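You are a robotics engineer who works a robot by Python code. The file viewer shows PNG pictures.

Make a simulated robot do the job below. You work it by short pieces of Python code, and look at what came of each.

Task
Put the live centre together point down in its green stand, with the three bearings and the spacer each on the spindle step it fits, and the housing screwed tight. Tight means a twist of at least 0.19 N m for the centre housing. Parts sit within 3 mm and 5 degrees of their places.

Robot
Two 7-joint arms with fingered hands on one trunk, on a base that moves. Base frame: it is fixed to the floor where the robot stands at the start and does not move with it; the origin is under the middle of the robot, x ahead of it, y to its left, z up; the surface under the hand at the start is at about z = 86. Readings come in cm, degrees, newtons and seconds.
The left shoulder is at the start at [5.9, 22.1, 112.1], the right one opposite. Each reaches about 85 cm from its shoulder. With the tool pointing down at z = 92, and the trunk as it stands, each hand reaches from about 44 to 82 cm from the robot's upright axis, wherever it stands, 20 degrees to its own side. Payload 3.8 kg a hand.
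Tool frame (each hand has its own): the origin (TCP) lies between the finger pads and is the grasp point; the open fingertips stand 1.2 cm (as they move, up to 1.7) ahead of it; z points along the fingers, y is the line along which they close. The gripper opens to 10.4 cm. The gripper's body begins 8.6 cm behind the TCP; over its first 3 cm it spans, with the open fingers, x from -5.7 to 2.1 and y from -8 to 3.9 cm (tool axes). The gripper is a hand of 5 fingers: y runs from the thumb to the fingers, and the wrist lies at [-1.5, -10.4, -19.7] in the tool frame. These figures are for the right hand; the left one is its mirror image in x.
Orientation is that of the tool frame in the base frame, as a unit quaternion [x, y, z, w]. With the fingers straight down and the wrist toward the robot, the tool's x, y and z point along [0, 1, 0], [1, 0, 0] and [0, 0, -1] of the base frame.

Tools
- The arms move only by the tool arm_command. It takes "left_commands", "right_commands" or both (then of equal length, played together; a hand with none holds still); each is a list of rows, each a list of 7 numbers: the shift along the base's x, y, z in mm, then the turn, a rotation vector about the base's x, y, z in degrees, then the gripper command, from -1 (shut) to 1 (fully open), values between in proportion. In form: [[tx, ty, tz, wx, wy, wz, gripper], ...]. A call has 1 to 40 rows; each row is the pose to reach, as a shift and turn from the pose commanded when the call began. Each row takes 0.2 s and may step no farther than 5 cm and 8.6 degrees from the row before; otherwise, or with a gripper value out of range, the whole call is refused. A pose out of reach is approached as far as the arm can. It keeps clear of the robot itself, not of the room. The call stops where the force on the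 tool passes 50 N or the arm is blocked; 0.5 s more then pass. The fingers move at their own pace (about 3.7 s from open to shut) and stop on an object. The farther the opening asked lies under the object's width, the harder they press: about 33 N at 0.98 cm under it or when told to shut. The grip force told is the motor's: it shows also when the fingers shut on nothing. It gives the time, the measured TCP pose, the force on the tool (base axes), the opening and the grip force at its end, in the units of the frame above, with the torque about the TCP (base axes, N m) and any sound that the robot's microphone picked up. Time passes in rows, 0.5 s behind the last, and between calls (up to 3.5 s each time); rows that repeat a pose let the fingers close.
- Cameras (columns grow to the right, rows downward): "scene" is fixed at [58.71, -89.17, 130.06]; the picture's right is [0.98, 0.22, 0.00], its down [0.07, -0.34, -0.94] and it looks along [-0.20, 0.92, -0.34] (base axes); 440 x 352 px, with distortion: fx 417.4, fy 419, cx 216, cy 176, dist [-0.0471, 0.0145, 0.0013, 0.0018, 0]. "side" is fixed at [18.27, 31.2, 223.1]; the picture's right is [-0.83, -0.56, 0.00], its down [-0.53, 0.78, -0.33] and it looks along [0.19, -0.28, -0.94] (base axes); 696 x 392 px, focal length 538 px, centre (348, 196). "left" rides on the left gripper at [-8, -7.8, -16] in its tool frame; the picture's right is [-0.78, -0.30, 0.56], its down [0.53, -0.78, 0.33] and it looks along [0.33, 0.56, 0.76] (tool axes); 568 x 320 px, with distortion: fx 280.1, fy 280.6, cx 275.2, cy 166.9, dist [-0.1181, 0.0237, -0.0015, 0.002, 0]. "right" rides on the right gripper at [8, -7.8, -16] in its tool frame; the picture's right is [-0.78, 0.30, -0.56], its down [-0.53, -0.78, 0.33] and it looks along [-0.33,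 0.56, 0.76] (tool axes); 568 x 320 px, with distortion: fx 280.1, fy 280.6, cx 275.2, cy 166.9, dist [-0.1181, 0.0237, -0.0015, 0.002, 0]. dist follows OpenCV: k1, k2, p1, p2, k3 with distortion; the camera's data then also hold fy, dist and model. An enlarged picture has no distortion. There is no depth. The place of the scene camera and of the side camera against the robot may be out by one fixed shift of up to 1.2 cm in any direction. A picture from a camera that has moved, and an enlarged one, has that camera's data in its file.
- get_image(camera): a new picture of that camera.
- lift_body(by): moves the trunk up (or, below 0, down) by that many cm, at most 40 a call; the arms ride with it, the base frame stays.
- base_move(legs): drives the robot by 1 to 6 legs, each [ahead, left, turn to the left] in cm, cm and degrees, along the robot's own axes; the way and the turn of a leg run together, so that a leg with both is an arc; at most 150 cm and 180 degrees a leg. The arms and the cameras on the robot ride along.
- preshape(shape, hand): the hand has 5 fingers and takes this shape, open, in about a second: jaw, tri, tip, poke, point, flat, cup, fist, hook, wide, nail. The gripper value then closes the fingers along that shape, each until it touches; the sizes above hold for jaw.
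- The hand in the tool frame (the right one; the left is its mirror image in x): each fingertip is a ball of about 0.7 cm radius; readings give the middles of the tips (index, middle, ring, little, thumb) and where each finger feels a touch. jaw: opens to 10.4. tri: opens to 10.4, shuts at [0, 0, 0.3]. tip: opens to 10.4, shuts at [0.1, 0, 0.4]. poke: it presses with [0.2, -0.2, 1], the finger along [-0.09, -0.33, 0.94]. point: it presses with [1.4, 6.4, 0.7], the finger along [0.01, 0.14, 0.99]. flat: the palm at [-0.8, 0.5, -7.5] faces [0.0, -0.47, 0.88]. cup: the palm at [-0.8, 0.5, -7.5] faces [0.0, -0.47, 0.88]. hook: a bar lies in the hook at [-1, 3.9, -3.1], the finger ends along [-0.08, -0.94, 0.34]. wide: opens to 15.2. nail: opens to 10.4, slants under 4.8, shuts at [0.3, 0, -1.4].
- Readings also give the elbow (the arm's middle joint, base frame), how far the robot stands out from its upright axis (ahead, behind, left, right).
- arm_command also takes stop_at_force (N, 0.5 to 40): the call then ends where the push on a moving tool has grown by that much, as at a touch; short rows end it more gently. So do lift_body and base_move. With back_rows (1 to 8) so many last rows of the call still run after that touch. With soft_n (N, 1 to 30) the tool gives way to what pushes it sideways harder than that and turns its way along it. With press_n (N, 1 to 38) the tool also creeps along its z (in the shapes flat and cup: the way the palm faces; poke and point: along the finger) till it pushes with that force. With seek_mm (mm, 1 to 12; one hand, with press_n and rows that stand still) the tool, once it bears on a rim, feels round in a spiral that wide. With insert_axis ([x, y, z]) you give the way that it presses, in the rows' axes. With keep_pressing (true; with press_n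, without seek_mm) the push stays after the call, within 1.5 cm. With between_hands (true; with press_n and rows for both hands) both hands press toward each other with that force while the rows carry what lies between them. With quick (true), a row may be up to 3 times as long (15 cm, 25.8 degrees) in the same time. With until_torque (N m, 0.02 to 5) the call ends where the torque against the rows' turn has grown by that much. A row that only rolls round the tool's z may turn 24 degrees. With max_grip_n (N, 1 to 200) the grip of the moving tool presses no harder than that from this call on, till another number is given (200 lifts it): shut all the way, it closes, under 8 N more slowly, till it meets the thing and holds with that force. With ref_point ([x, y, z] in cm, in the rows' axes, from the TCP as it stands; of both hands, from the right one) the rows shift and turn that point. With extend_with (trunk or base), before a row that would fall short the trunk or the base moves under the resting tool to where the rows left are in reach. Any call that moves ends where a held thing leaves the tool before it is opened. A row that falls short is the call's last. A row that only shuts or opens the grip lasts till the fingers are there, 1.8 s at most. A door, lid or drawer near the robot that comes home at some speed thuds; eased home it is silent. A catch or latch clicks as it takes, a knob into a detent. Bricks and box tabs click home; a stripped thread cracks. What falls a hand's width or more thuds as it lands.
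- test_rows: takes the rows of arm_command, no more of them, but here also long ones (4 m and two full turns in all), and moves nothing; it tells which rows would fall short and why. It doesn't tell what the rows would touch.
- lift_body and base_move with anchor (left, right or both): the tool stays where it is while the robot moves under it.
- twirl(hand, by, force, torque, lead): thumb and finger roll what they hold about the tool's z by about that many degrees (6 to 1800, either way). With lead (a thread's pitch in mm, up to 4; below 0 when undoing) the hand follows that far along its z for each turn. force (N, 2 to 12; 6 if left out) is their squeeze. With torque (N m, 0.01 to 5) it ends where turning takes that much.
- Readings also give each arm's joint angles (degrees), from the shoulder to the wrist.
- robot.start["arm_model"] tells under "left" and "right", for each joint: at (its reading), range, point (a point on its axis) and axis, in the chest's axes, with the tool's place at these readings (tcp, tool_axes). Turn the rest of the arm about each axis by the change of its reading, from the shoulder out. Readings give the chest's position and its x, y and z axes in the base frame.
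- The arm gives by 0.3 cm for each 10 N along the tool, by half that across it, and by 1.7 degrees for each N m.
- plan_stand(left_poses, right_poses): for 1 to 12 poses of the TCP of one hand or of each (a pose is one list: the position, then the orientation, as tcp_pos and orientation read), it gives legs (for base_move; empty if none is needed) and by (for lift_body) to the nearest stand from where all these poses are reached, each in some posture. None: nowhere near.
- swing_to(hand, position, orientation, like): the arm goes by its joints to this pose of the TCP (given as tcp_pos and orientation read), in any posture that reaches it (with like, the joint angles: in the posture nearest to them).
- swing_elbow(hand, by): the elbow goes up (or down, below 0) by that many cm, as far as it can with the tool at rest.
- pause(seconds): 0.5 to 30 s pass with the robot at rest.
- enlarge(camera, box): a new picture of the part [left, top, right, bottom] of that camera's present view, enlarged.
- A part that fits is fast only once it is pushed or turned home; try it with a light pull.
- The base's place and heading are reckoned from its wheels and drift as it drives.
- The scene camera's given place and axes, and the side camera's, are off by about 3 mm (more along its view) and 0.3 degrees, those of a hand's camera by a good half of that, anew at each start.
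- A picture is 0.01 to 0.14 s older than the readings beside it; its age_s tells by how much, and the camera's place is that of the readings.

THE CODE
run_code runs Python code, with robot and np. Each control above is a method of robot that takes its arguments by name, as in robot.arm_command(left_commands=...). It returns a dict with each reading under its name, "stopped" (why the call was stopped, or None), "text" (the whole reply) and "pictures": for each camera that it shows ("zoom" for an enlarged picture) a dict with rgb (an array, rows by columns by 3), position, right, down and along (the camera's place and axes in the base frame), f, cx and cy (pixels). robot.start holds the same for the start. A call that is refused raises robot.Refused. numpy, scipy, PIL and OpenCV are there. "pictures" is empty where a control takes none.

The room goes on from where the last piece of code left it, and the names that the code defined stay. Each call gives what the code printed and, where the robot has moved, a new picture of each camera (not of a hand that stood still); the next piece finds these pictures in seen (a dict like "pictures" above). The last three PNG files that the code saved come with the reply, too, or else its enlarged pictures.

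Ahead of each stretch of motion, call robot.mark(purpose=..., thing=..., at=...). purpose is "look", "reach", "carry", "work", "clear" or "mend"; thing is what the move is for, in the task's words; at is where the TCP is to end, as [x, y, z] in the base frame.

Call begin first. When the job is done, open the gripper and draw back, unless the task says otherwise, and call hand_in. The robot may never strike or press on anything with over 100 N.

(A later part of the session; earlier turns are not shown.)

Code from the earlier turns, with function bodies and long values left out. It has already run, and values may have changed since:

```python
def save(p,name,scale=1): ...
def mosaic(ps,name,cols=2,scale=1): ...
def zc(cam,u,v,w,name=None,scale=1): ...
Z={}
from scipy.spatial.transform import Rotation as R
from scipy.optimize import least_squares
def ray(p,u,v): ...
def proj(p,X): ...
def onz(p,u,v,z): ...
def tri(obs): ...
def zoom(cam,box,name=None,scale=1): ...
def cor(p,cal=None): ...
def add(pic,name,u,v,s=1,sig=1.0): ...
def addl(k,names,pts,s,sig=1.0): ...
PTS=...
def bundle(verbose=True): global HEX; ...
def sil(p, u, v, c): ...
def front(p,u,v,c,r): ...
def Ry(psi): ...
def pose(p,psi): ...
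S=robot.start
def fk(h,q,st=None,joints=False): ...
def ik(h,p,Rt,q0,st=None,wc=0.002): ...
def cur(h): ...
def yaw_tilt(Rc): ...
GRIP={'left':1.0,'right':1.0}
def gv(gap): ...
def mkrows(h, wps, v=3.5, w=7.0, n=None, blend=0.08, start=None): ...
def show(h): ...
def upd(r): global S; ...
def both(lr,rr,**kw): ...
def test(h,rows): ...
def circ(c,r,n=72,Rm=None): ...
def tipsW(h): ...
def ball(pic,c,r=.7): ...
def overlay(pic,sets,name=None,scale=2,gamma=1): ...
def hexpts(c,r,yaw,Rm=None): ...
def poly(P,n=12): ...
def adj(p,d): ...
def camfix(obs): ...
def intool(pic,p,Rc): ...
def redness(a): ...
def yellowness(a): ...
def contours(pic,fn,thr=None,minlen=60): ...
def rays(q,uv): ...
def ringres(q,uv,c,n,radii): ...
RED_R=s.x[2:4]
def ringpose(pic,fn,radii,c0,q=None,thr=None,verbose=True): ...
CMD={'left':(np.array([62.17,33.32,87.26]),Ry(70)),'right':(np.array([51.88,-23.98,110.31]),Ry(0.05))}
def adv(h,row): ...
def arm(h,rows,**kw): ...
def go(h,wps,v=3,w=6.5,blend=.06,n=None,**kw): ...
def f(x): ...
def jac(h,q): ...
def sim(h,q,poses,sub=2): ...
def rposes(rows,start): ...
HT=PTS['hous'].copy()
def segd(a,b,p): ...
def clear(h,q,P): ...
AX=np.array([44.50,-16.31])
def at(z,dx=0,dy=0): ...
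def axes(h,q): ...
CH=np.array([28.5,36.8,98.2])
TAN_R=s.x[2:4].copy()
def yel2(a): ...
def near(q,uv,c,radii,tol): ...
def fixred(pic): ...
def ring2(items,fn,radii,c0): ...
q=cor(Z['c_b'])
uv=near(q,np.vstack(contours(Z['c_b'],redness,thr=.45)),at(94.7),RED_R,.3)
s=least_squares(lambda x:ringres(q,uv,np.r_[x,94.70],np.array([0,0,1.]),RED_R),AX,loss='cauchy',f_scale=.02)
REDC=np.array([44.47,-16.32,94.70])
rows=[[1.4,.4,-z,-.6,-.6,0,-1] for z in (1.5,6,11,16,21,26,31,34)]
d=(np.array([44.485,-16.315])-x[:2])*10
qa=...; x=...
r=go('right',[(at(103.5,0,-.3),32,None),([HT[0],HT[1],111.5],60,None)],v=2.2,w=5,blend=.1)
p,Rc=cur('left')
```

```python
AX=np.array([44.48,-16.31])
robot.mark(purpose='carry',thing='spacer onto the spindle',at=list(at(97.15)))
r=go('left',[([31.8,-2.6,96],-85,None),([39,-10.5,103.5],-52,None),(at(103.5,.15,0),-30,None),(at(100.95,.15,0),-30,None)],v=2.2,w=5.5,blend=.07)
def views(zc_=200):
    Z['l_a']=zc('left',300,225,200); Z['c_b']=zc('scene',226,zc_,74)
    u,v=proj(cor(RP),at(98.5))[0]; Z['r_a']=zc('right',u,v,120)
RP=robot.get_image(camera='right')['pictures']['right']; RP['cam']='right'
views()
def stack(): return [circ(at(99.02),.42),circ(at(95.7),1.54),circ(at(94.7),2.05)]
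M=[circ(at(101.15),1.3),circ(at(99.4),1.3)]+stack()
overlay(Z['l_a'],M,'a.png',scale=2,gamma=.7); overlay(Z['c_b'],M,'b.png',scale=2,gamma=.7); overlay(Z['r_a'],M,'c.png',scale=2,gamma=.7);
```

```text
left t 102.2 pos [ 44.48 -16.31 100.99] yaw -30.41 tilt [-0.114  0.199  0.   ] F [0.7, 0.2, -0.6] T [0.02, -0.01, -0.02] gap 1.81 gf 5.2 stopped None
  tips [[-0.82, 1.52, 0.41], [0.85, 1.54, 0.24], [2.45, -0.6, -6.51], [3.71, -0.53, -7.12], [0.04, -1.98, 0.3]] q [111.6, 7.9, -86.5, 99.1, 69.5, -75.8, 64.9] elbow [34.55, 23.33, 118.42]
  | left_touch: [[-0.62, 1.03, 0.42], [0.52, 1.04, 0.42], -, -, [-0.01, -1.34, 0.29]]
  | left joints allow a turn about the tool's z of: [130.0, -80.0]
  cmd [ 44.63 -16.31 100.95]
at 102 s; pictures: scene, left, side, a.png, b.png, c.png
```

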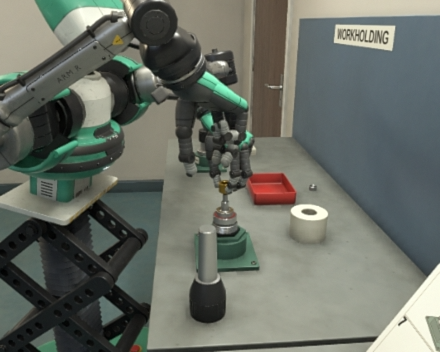

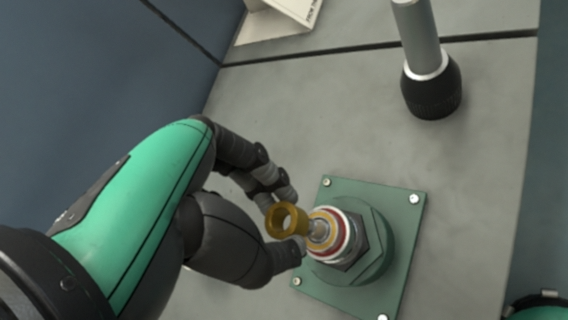

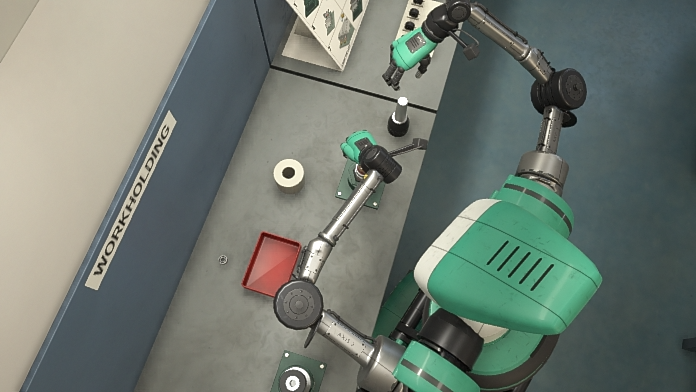

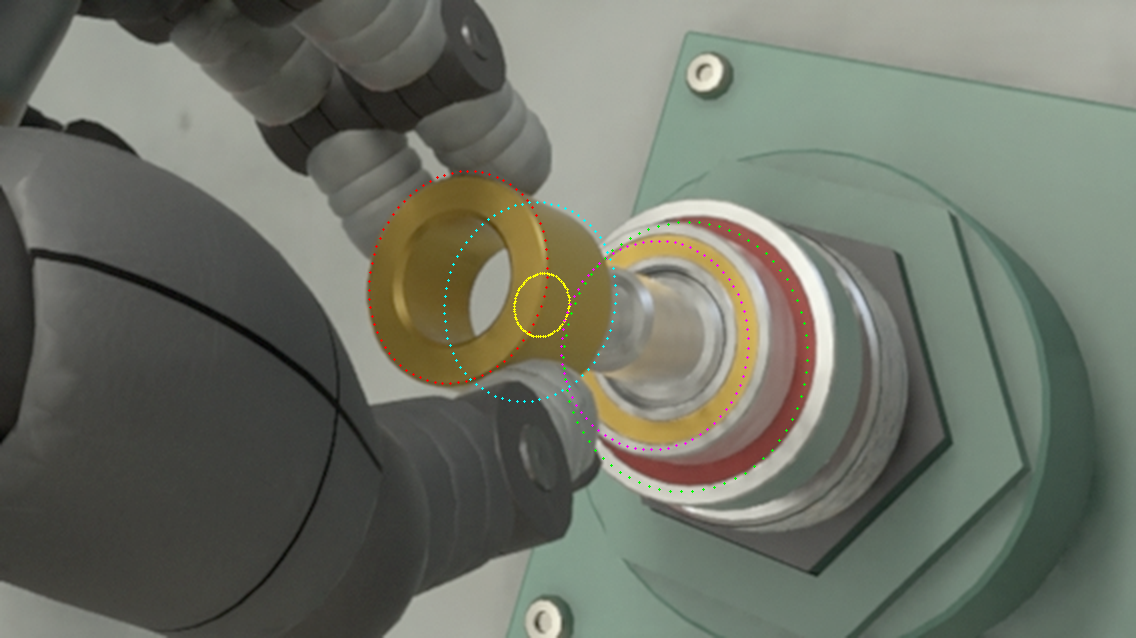

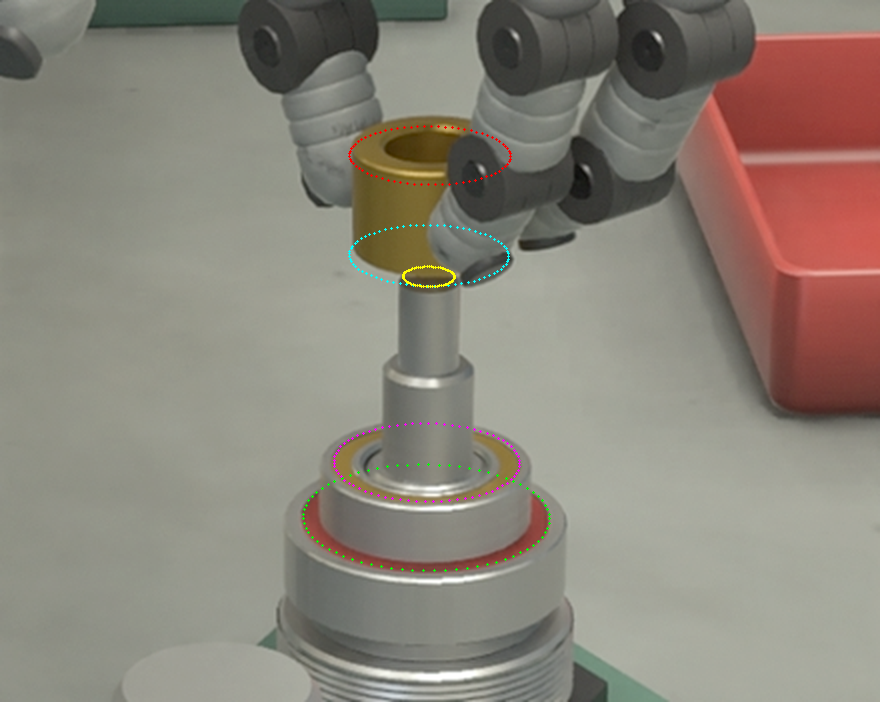

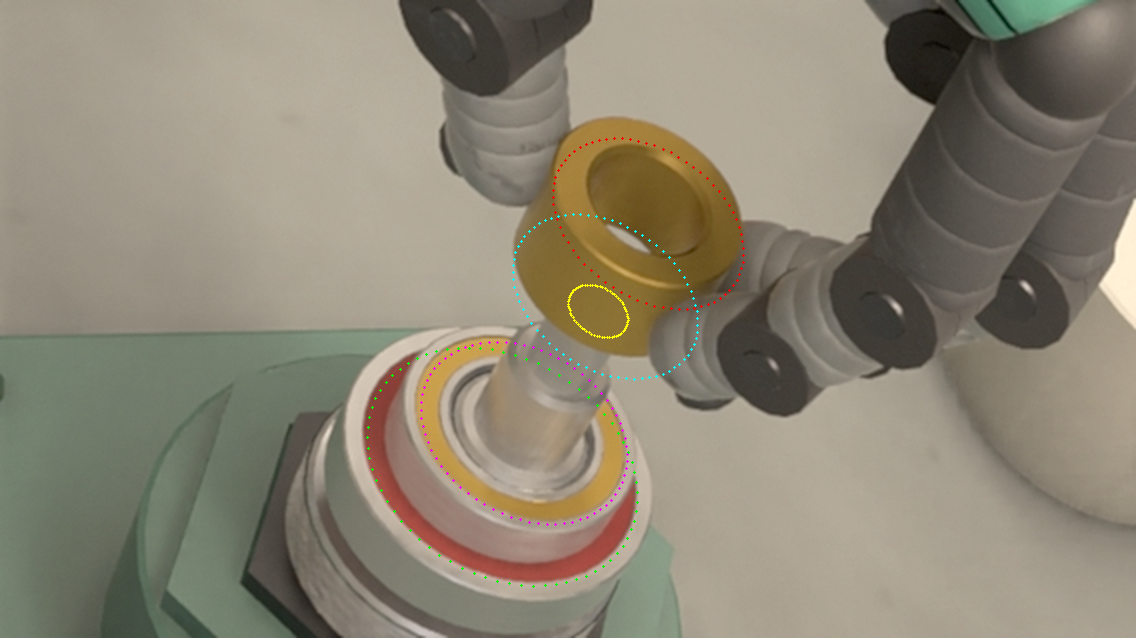

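```python
TANC=np.array([44.46,-16.32,95.69])
def fixstack(pic):
    q=cor(pic); up=np.array([0,0,1.])
    u1=near(q,np.vstack(contours(pic,redness,thr=.5,minlen=30)),REDC,RED_R,.2); u2=near(q,np.vstack(contours(pic,yel2,thr=.4,minlen=30)),TANC,TAN_R,.15)
    def f(d):
        a=adj(pic,np.r_[d,0,0,0]); return np.r_[ringres(a,u1,REDC,up,RED_R[1:]),ringres(a,u2,TANC,up,TAN_R),d*.1,(d@q['along'])*2]
    s=least_squares(f,np.zeros(3),loss='soft_l1',f_scale=.05); s=least_squares(f,s.x,loss='cauchy',f_scale=.015)
    print('camfix',s.x,np.mean(np.abs(s.fun)<.02)); return adj(pic,np.r_[s.x,0,0,0])
ql=fixstack(Z['l_a']); qr=fixstack(Z['r_a']); qc=cor(Z['c_b'])
def off(pic,X,du,dv,s=2): return proj(cor(pic),X)[0]+np.array([du,dv])/s
print(tri([(ql,*off(Z['l_a'],at(101.15),-1,1)),(qc,*off(Z['c_b'],at(101.15),2,-10)),(qr,*off(Z['r_a'],at(101.15),-1,-20))]))
print(tri([(ql,*off(Z['l_a'],at(99.4),-3,-1)),(qc,*off(Z['c_b'],at(99.4),2,-12)),(qr,*off(Z['r_a'],at(99.4),0,-23))]))
```

```text
camfix [-0.054  0.116  0.186] 0.6070110701107011
camfix [ 0.077 -0.023 -0.1  ] 0.6992619926199262
(array([ 44.48 , -16.168, 101.262]), [array([0., 0., 0.]), array([0.  , 0.  , 0.01]), array([-0.  , -0.01, -0.01])])
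(array([ 44.48 , -16.167,  99.563]), [array([ 0.01, -0.01,  0.  ]), array([ 0.  , -0.  , -0.01]), array([-0.01,  0.01,  0.01])])
at 102 s; pictures: none, as the robot has not moved
```

```python
rows=[[-.1,-1.5,-z,0,0,0,-1] for z in (1,3,7,11,15,18,21,24,28,32,35,37.5,39)]
r=arm('left',rows,stop_at_force=4)
views(205)
M=[circ(at(97.45),1.3),circ(at(95.75),1.3)]+stack()
overlay(Z['l_a'],M,'a.png',scale=2,gamma=.7); overlay(Z['c_b'],M,'b.png',scale=2,gamma=.7); overlay(Z['r_a'],M,'c.png',scale=2,gamma=.7);
```

```text
left t 105.1 pos [ 44.61 -16.32  97.29] yaw -29.84 tilt [-0.157  0.042 -0.   ] F [-0.4, 0.9, 1.5] T [0.04, -0.02, -0.02] gap 1.76 gf 6.4 stopped None
  tips [[-0.91, 1.54, 0.33], [0.95, 1.54, 0.4], [2.45, -0.6, -6.51], [3.71, -0.53, -7.12], [-0.07, -1.85, 0.33]] q [108.8, 7.6, -90.3, 100.3, 65.1, -73.2, 68.1] elbow [34.53, 22.95, 116.66]
  | left_touch: [[-0.72, 0.93, 0.37], [0.46, 1.02, 0.35], -, -, [-0.04, -1.29, 0.29]]
  | left joints allow a turn about the tool's z of: [130.0, -80.0]
  cmd [ 44.62 -16.46  97.05]
at 105 s; pictures: scene, left, side, a.png, b.png, c.png
```

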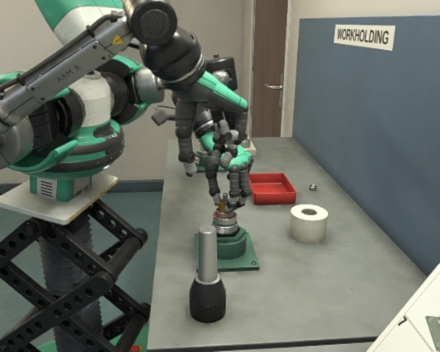

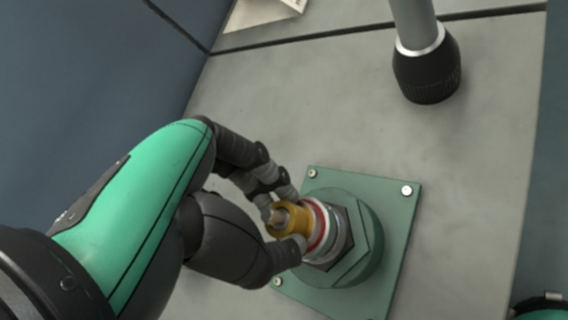

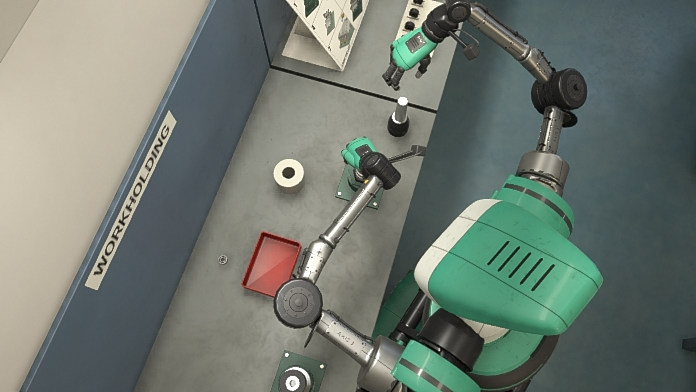

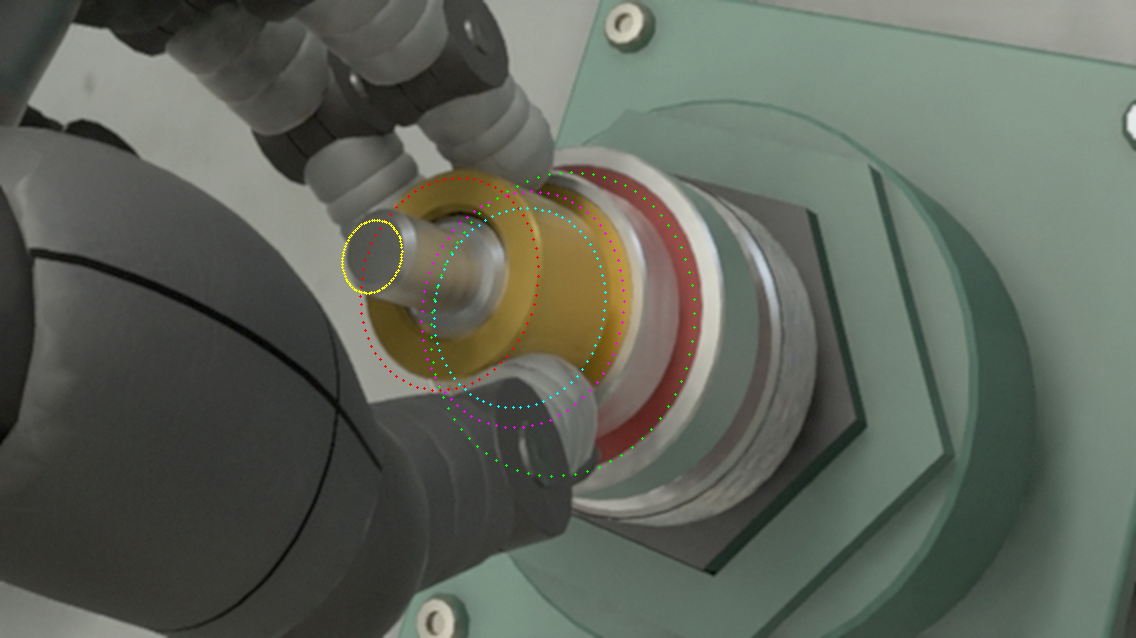

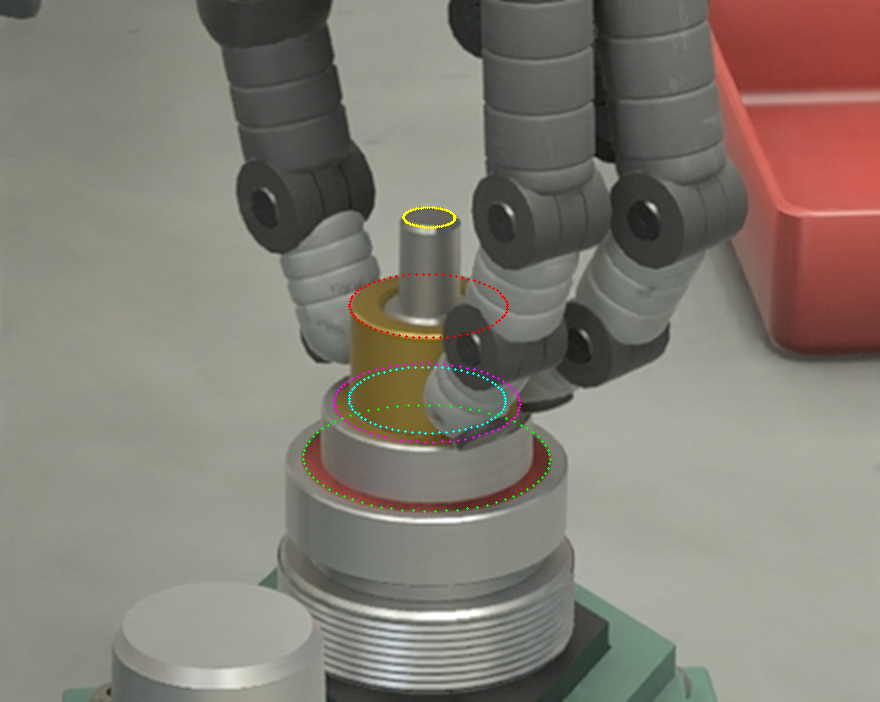

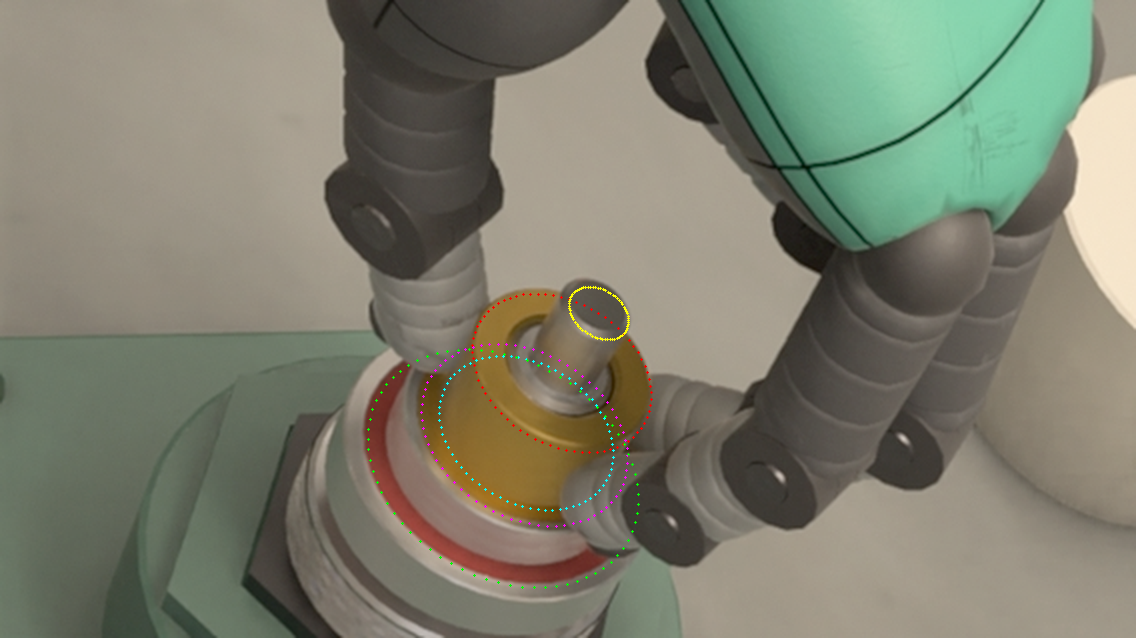

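```python
SM=PTS['small'].copy()
wps=[(at(102.5,.15,.2),-30,None),([56,8,100],-18,None),([SM[0],SM[1],94],-10,None),([SM[0],SM[1],89.3],-10,None)]
GRIP['left']=gv(3.7)
rows=mkrows('left',wps,start=CMD['left'],v=2.8,w=6,blend=.05)
ext=rows+[rows[-1][:2]+[rows[-1][2]-22]+rows[-1][3:]]
Q=sim('left',S['left_joint angles'],rposes(ext,CMD['left'])); print(min(clear('left',q,CH)[0] for q in Q),clear('left',Q[-1],CH)); print(np.array(rows)[:6])
t=test('left',ext)
if 'every row' in t['text'] and clear('left',Q[-1],CH)[1][2]>106:
    robot.mark(purpose='clear',thing='spacer',at=list(at(102.5)))
    r=arm('left',[[0,0,0,0,0,0,gv(3.7)]])
    robot.mark(purpose='reach',thing='small bearing',at=[SM[0],SM[1],87.2])
    r=arm('left',rows)
    Z['l_a']=zc('left',300,225,200); Z['c_b']=zc('scene',228,212,74); Z['c_a']=zc('scene',312,178,74)
    overlay(Z['l_a'],[circ(SM,1.05),circ(SM,.55)],'a.png',scale=2,gamma=.7)
    tw=tipsW('left')
    mosaic([overlay(Z['c_b'],[circ(at(97.47),1.25),circ(at(99.02),.42)],scale=1.5,gamma=.7),overlay(Z['c_a'],[circ(SM,1.05),circ(SM*[1,1,0]+[0,0,85.97],1.1)]+[ball(Z['c_a'],tw[i]) for i in (0,1,4)],scale=1.5,gamma=.7)],'b.png')
```

```text
12.909072698677193 (np.float64(12.909072698677193), array([ 25.08 ,  44.31 , 110.707]))
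[[ 0.005  0.16   2.49   0.     0.     0.    -0.288]
 [ 0.019  0.641  9.959  0.     0.     0.    -0.288]
 [ 0.057  1.471 22.369  0.     0.     0.002 -0.288]
 [ 0.475  3.354 38.803  0.     0.     0.043 -0.288]
 [ 4.402 12.479 51.186  0.     0.     0.455 -0.288]
 [14.388 33.797 51.331  0.     0.     1.508 -0.288]]
27 every row is in reach
left fingertips at the last pose, as now bent (base frame): [[63.4, 21.7, 86.6], [63.7, 23.5, 86.6], [62.0, 25.4, 93.5], [62.2, 26.6, 94.0], [60.2, 23.1, 86.7]]
left t 106.8 pos [ 44.53 -16.48  97.04] yaw -29.84 tilt [-0.057  0.099  0.   ] F [0.6, -0.9, -0.2] T [-0.03, 0.01, -0.02] gap 3.63 gf 0.1 stopped None
  tips [[-0.78, 2.62, 0.39], [0.79, 2.59, 0.44], [2.54, -0.56, -5.72], [3.65, -0.75, -6.21], [0.02, -2.76, 0.33]] q [108.7, 7.6, -90.3, 100.2, 65.1, -73.2, 68.1] elbow [34.86, 22.96, 116.38]
  | left_mean force: [-0.15, 0.28, 0.67]
  | right_mean force: [0.12, 0.04, 0.04]
  | left joints allow a turn about the tool's z of: [130.0, -80.0]
  cmd [ 44.62 -16.46  97.05]
left t 112.4 pos [62.2  22.92 89.21] yaw -10.23 tilt [-0.484  0.043 -0.   ] F [-0.9, -0.7, -0.5] T [0.0, -0.02, 0.02] gap 3.63 gf 0.0 stopped None
  tips [[-0.78, 2.62, 0.39], [0.79, 2.59, 0.44], [2.54, -0.73, -5.5], [3.68, -0.71, -6.06], [0.02, -2.76, 0.33]] q [98.1, 55.5, -92.8, 94.3, 68.2, -54.0, 36.1] elbow [24.88, 44.84, 111.29]
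  | left joints allow a turn about the tool's z of: [100.0, -140.0]
  cmd [62.194 22.698 89.3  ]
at 112 s; pictures: scene, left, side, a.png, b.png
```

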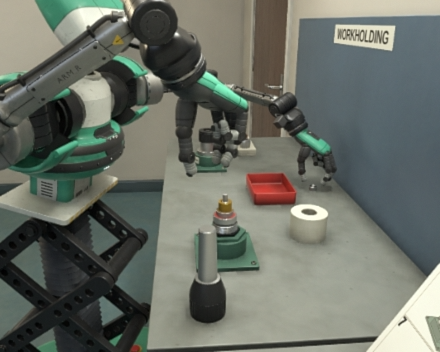

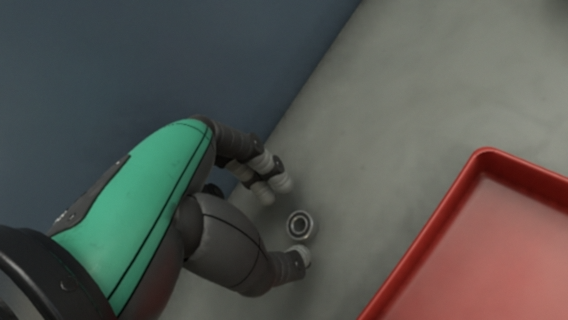

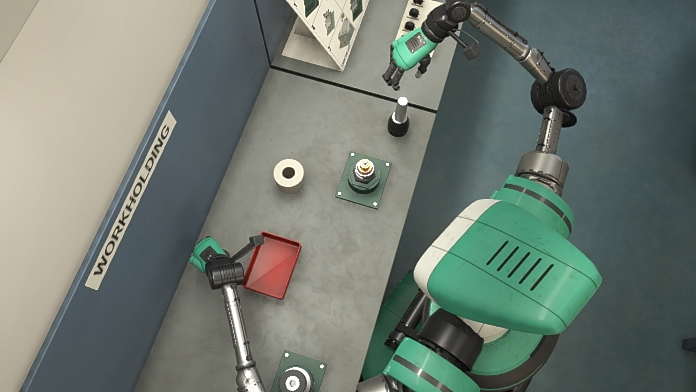

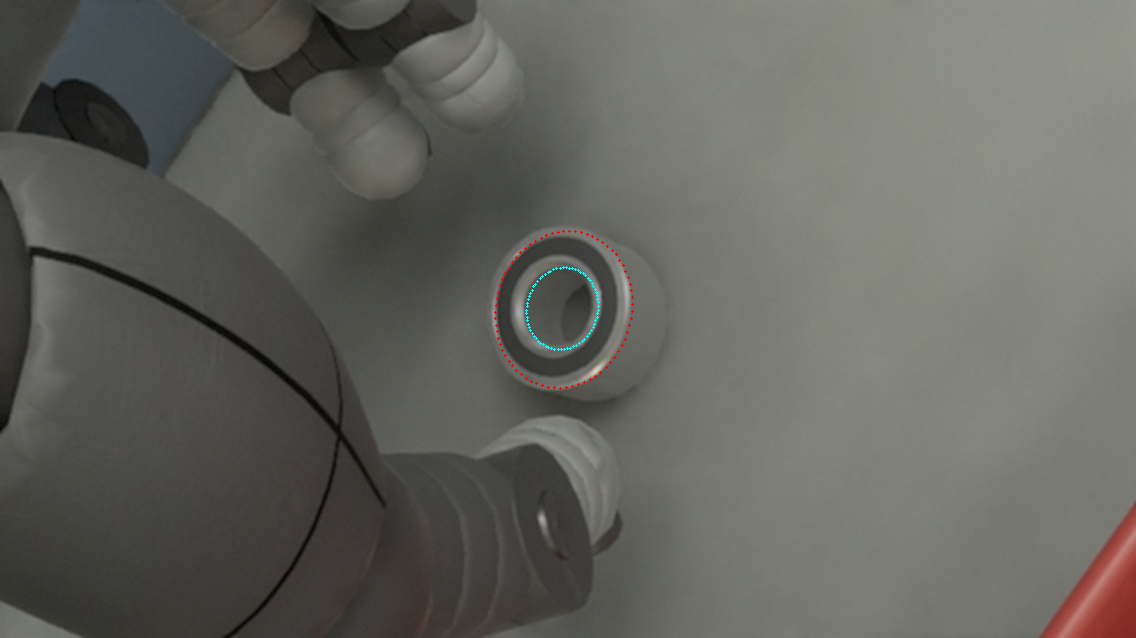

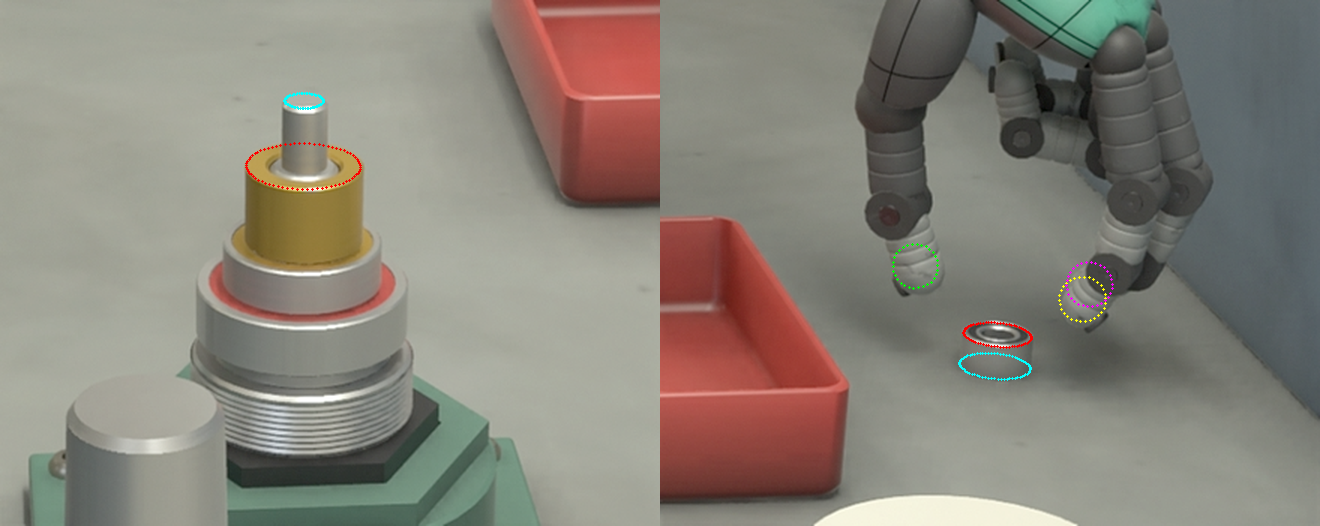

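```python
r=go('left',[([62.22,22.64,87.24],-10,gv(3.3))],v=.5,stop_at_force=4)
p,Rc=cur('left')
if np.linalg.norm(p[:2]-[62.25,22.73])<.25 and p[2]<87.3:
    r=arm('left',[[0,0,0,0,0,0,-1]],max_grip_n=8)
Z['l_a']=zc('left',290,222,150); Z['c_a']=zc('scene',312,178,74); tw=tipsW('left')
overlay(Z['l_a'],[circ(SM,1.05),circ(SM,.55)],'a.png',scale=2,gamma=.7)
overlay(Z['c_a'],[circ(SM,1.05),circ(SM*[1,1,0]+[0,0,85.97],1.1)]+[ball(Z['c_a'],tw[i]) for i in (0,1,4)],'b.png',scale=2,gamma=.7);
```

```text
left t 114.2 pos [62.06 22.78 87.21] yaw -10.14 tilt [-0.586 -0.192 -0.001] F [-0.1, 0.1, 2.3] T [-0.04, -0.04, -0.02] gap 3.27 gf 0.1 stopped None
  tips [[-0.79, 2.38, 0.36], [0.85, 2.38, 0.36], [2.54, -0.73, -5.5], [3.68, -0.71, -6.06], [-0.06, -2.49, 0.29]] q [96.0, 55.4, -93.3, 94.2, 66.2, -52.0, 37.2] elbow [24.88, 44.64, 110.54]
  | left_touch: [-, [1.32, 2.15, 1.26], -, -, [-0.39, -2.76, 1.18]]
  | left joints allow a turn about the tool's z of: [100.0, -130.0]
  cmd [62.22 22.64 87.24]
left t 115.9 pos [62.06 22.76 87.2 ] yaw -10.14 tilt [-0.572 -0.031 -0.001] F [-0.1, 0.2, 1.0] T [-0.04, -0.02, 0.03] gap 1.34 gf 7.9 stopped None
  tips [[-0.88, 1.23, 0.47], [0.94, 1.24, 0.41], [2.5, -0.84, -6.11], [3.65, -0.79, -6.73], [-0.01, -1.66, 0.32]] q [96.0, 55.4, -93.2, 94.2, 66.2, -52.0, 37.3] elbow [24.95, 44.61, 110.49]
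  | left_mean force: [-0.13, 0.01, 2.55]
  | left_touch: [[-0.56, 0.88, 0.58], [0.58, 0.85, 0.29], -, -, [0.04, -1.2, 0.35]]
  | right_mean force: [-0.17, 0.08, 0.06]
  | left joints allow a turn about the tool's z of: [100.0, -130.0]
  cmd [62.22 22.64 87.24]
at 116 s; pictures: scene, left, side, a.png, b.png
```

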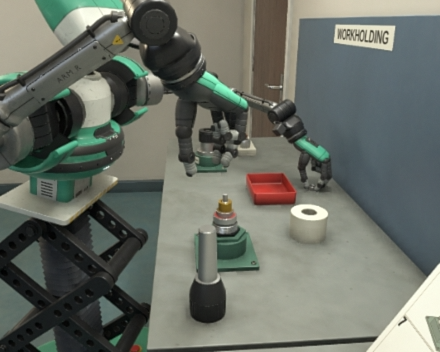

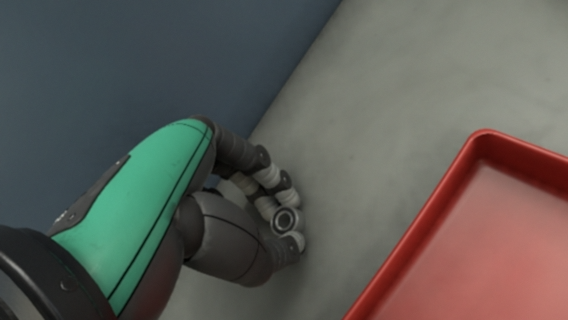

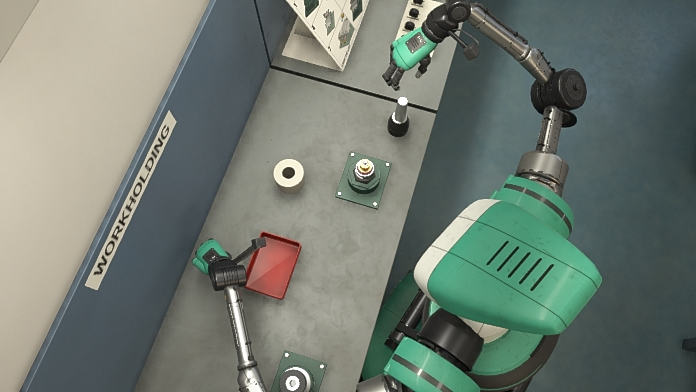

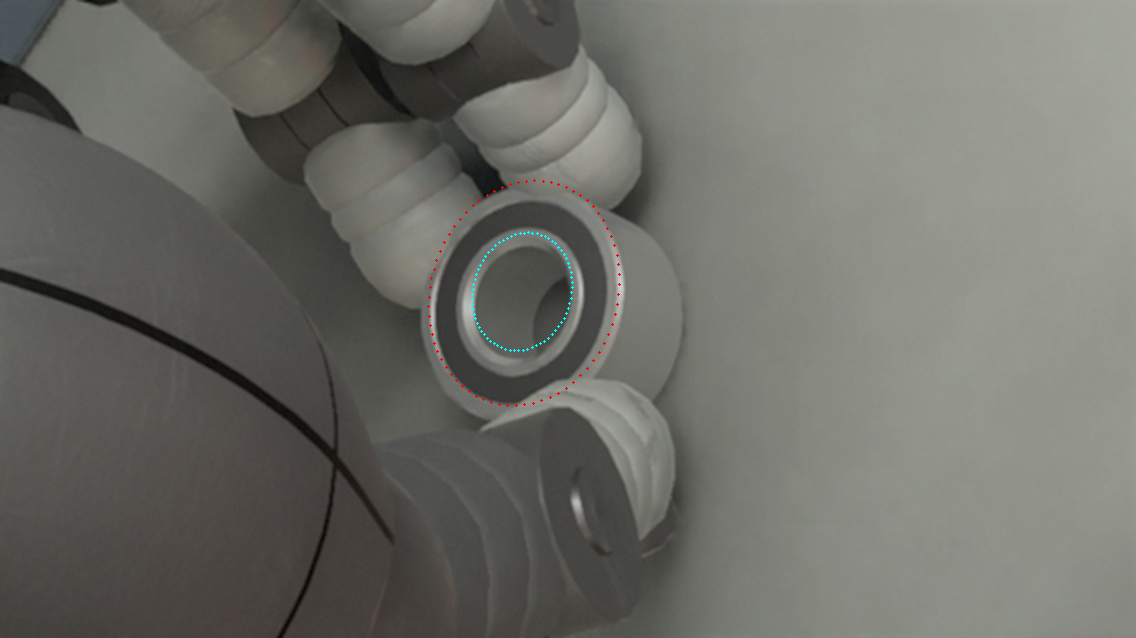

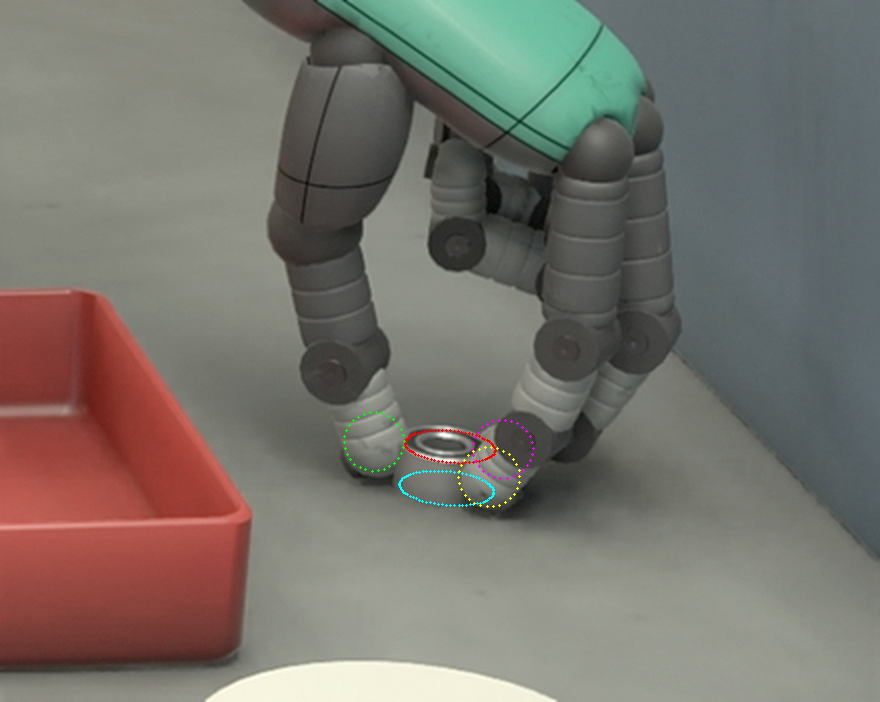

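```python
robot.mark(purpose='carry',thing='small bearing onto the spindle',at=list(at(98.8)))
r=go('left',[([61.5,21.5,94],-10,None),([52,0,103],-21,None),(at(103.2,.14,-.12),-30,None),(at(100.65,.14,-.12),-30,None)],v=2.6,w=5.5,blend=.05)
views(200)
def stack(): return [circ(at(99.02),.42),circ(at(97.47),1.25),circ(REDC,2.05)]
M=[circ(at(100.55),.93),circ(at(99.4),1.1)]+stack()
overlay(Z['l_a'],M,'a.png',scale=2,gamma=.7); overlay(Z['c_b'],M,'b.png',scale=2,gamma=.7); overlay(Z['r_a'],M,'c.png',scale=2,gamma=.7);
```

```text
left t 121.7 pos [ 44.37 -16.32 100.51] yaw -29.84 tilt [-0.569  0.068 -0.001] F [-1.1, 0.7, -0.5] T [0.0, -0.02, 0.01] gap 1.12 gf 8.0 stopped None
  tips [[-0.88, 1.23, 0.47], [0.94, 1.24, 0.41], [2.46, -0.39, -6.52], [3.63, -0.5, -7.06], [-0.01, -1.66, 0.32]] q [111.3, 8.0, -87.4, 99.5, 68.8, -74.9, 66.2] elbow [34.42, 23.33, 118.55]
  | left_touch: [[-0.61, 0.8, 0.37], [0.62, 0.75, 0.43], -, -, [-0.04, -1.21, 0.33]]
  | left joints allow a turn about the tool's z of: [130.0, -80.0]
  cmd [ 44.62 -16.43 100.65]
at 122 s; pictures: scene, left, side, a.png, b.png, c.png
```

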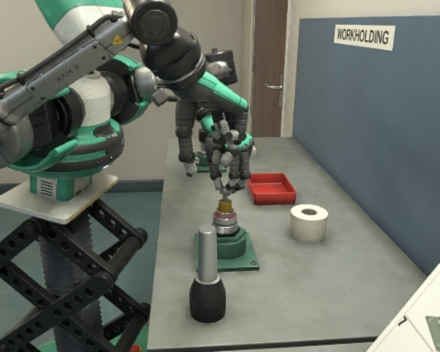

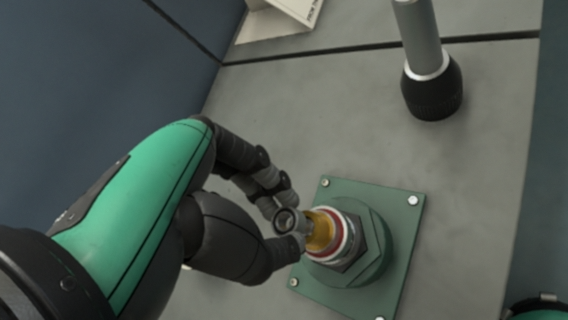

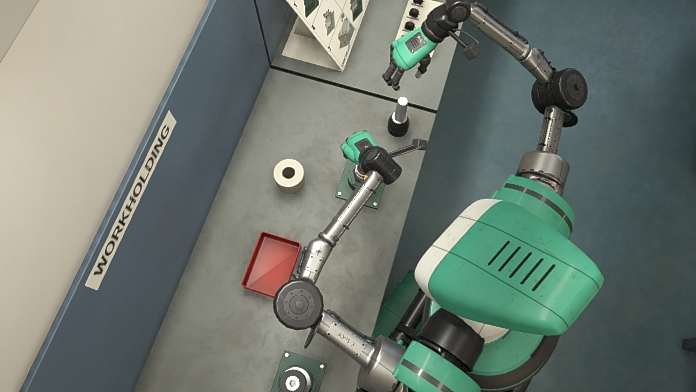

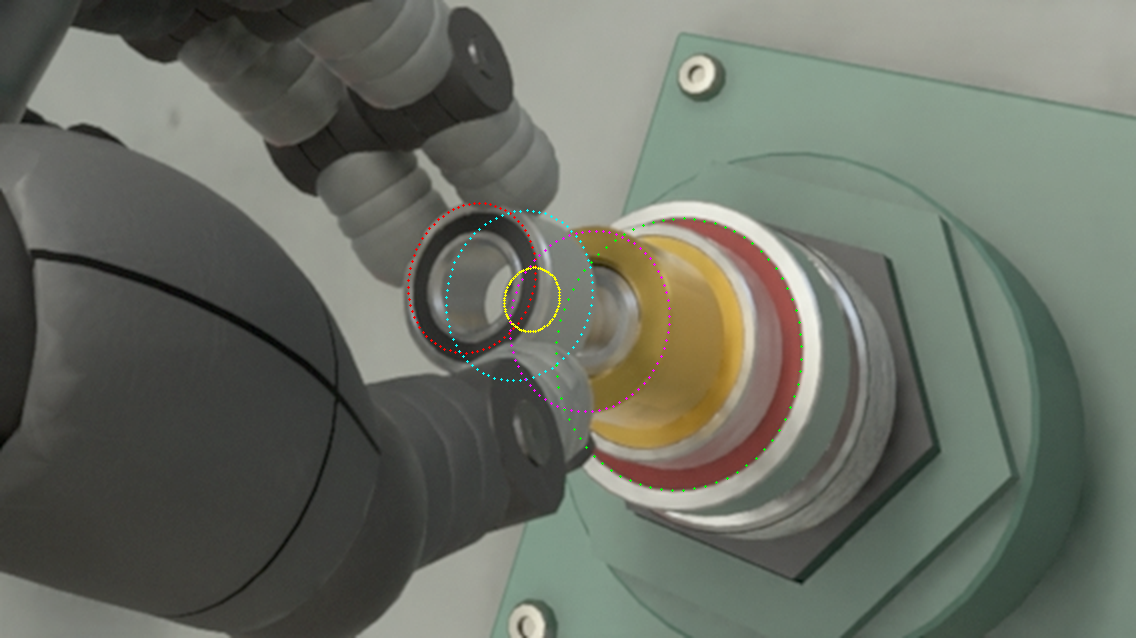

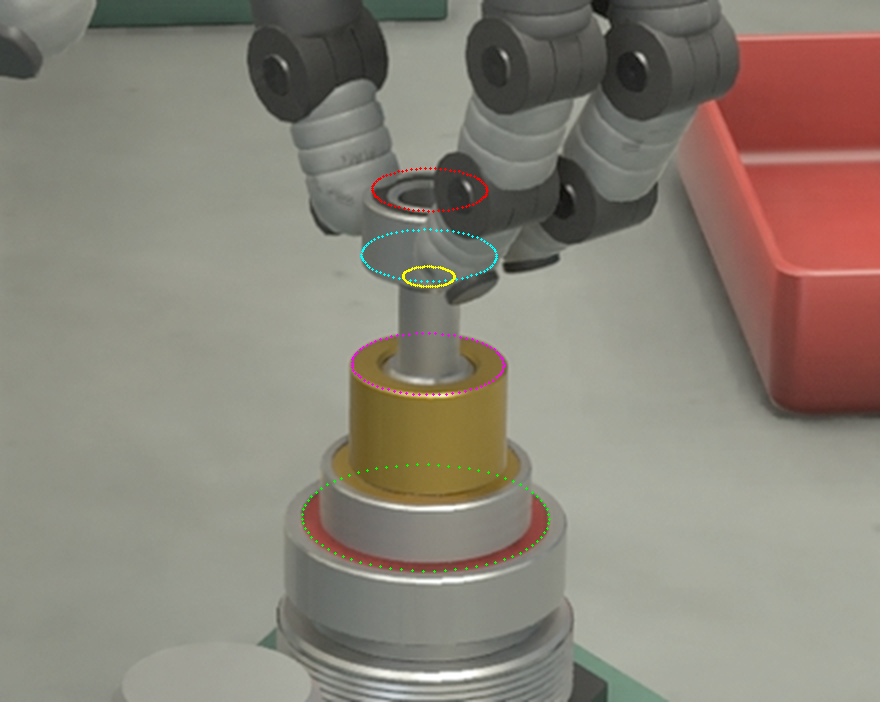

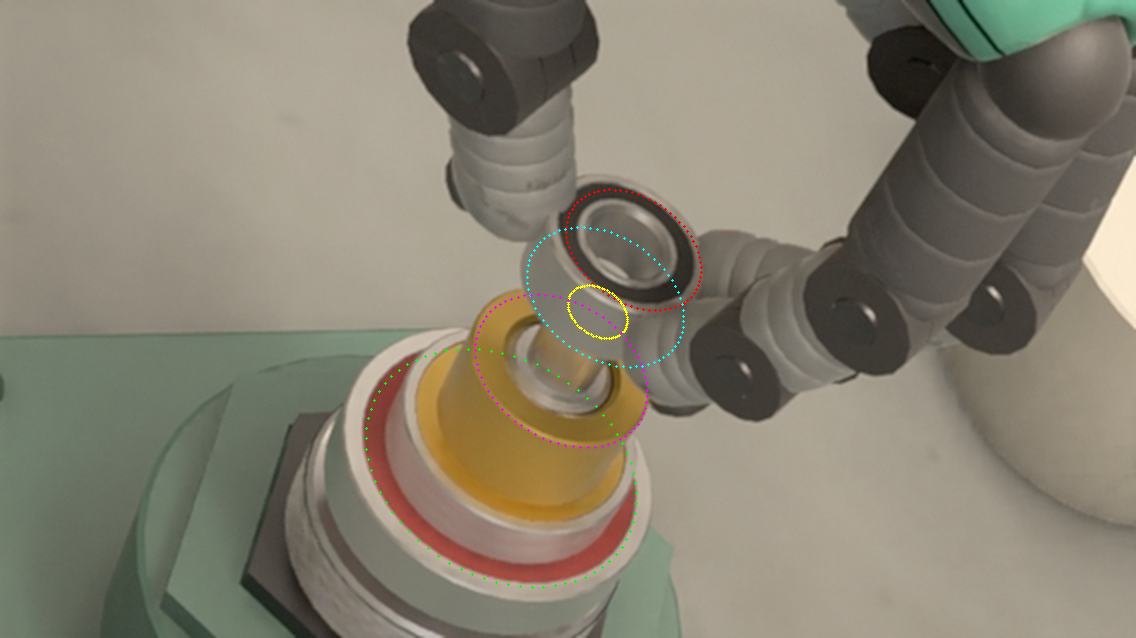

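```python
X,e=tri([(cor(Z['l_a']),*off(Z['l_a'],at(100.55),3.5,10)),(cor(Z['c_b']),*off(Z['c_b'],at(100.55),0,3)),(cor(Z['r_a']),*off(Z['r_a'],at(100.55),-3,-2))]); print(X,e)
d=(AX-X[:2])*10*.8; print(d)
dz=(X[2]-98.67)*10+2.2
rows=[[d[0],d[1],-z,.3,0,0,-1] for z in [0.3,1.5,3,4.5,6,8.5,11.5,14.5,dz-3,dz-1.2,dz]]
r=arm('left',rows,stop_at_force=3.5)
views(200)
M=[circ(at(98.67),.9),circ(at(97.5),1.1)]+stack()
overlay(Z['l_a'],M,'a.png',scale=2,gamma=.7); overlay(Z['c_b'],M,'b.png',scale=2,gamma=.7); overlay(Z['r_a'],M,'c.png',scale=2,gamma=.7);
```

```text
[ 44.457 -16.214 100.448] [array([-0.02, -0.  , -0.01]), array([0.  , 0.  , 0.01]), array([0.02, 0.  , 0.01])]
[ 0.186 -0.772]
left t 124.6 pos [ 44.42 -16.37  98.79] yaw -29.90 tilt [ 0.172 -0.297  0.   ] F [1.9, 0.3, 0.9] T [-0.01, 0.02, 0.0] gap 1.13 gf 7.9 stopped stopped in row 11 (left hand): the force on the tool changed by as much as was asked; the commanded pose now lies on the row's line, as far along as the tool got
  tips [[-0.88, 1.23, 0.47], [0.94, 1.24, 0.41], [2.46, -0.39, -6.52], [3.63, -0.5, -7.06], [-0.01, -1.66, 0.32]] q [110.0, 7.4, -89.0, 99.8, 66.6, -74.4, 67.3] elbow [34.79, 22.63, 117.56]
  | left_touch: [[-0.62, 0.72, 0.44], [0.55, 0.76, 0.45], -, -, [0.01, -1.22, 0.25]]
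  | left joints allow a turn about the tool's z of: [130.0, -80.0]
  | stopped in row 11 (left hand): the force on the tool changed by as much as was asked; the commanded pose now lies on the row's line, as far along as the tool got
  cmd [ 44.42 -16.37  98.79]
at 125 s; pictures: scene, left, side, a.png, b.png, c.png
```

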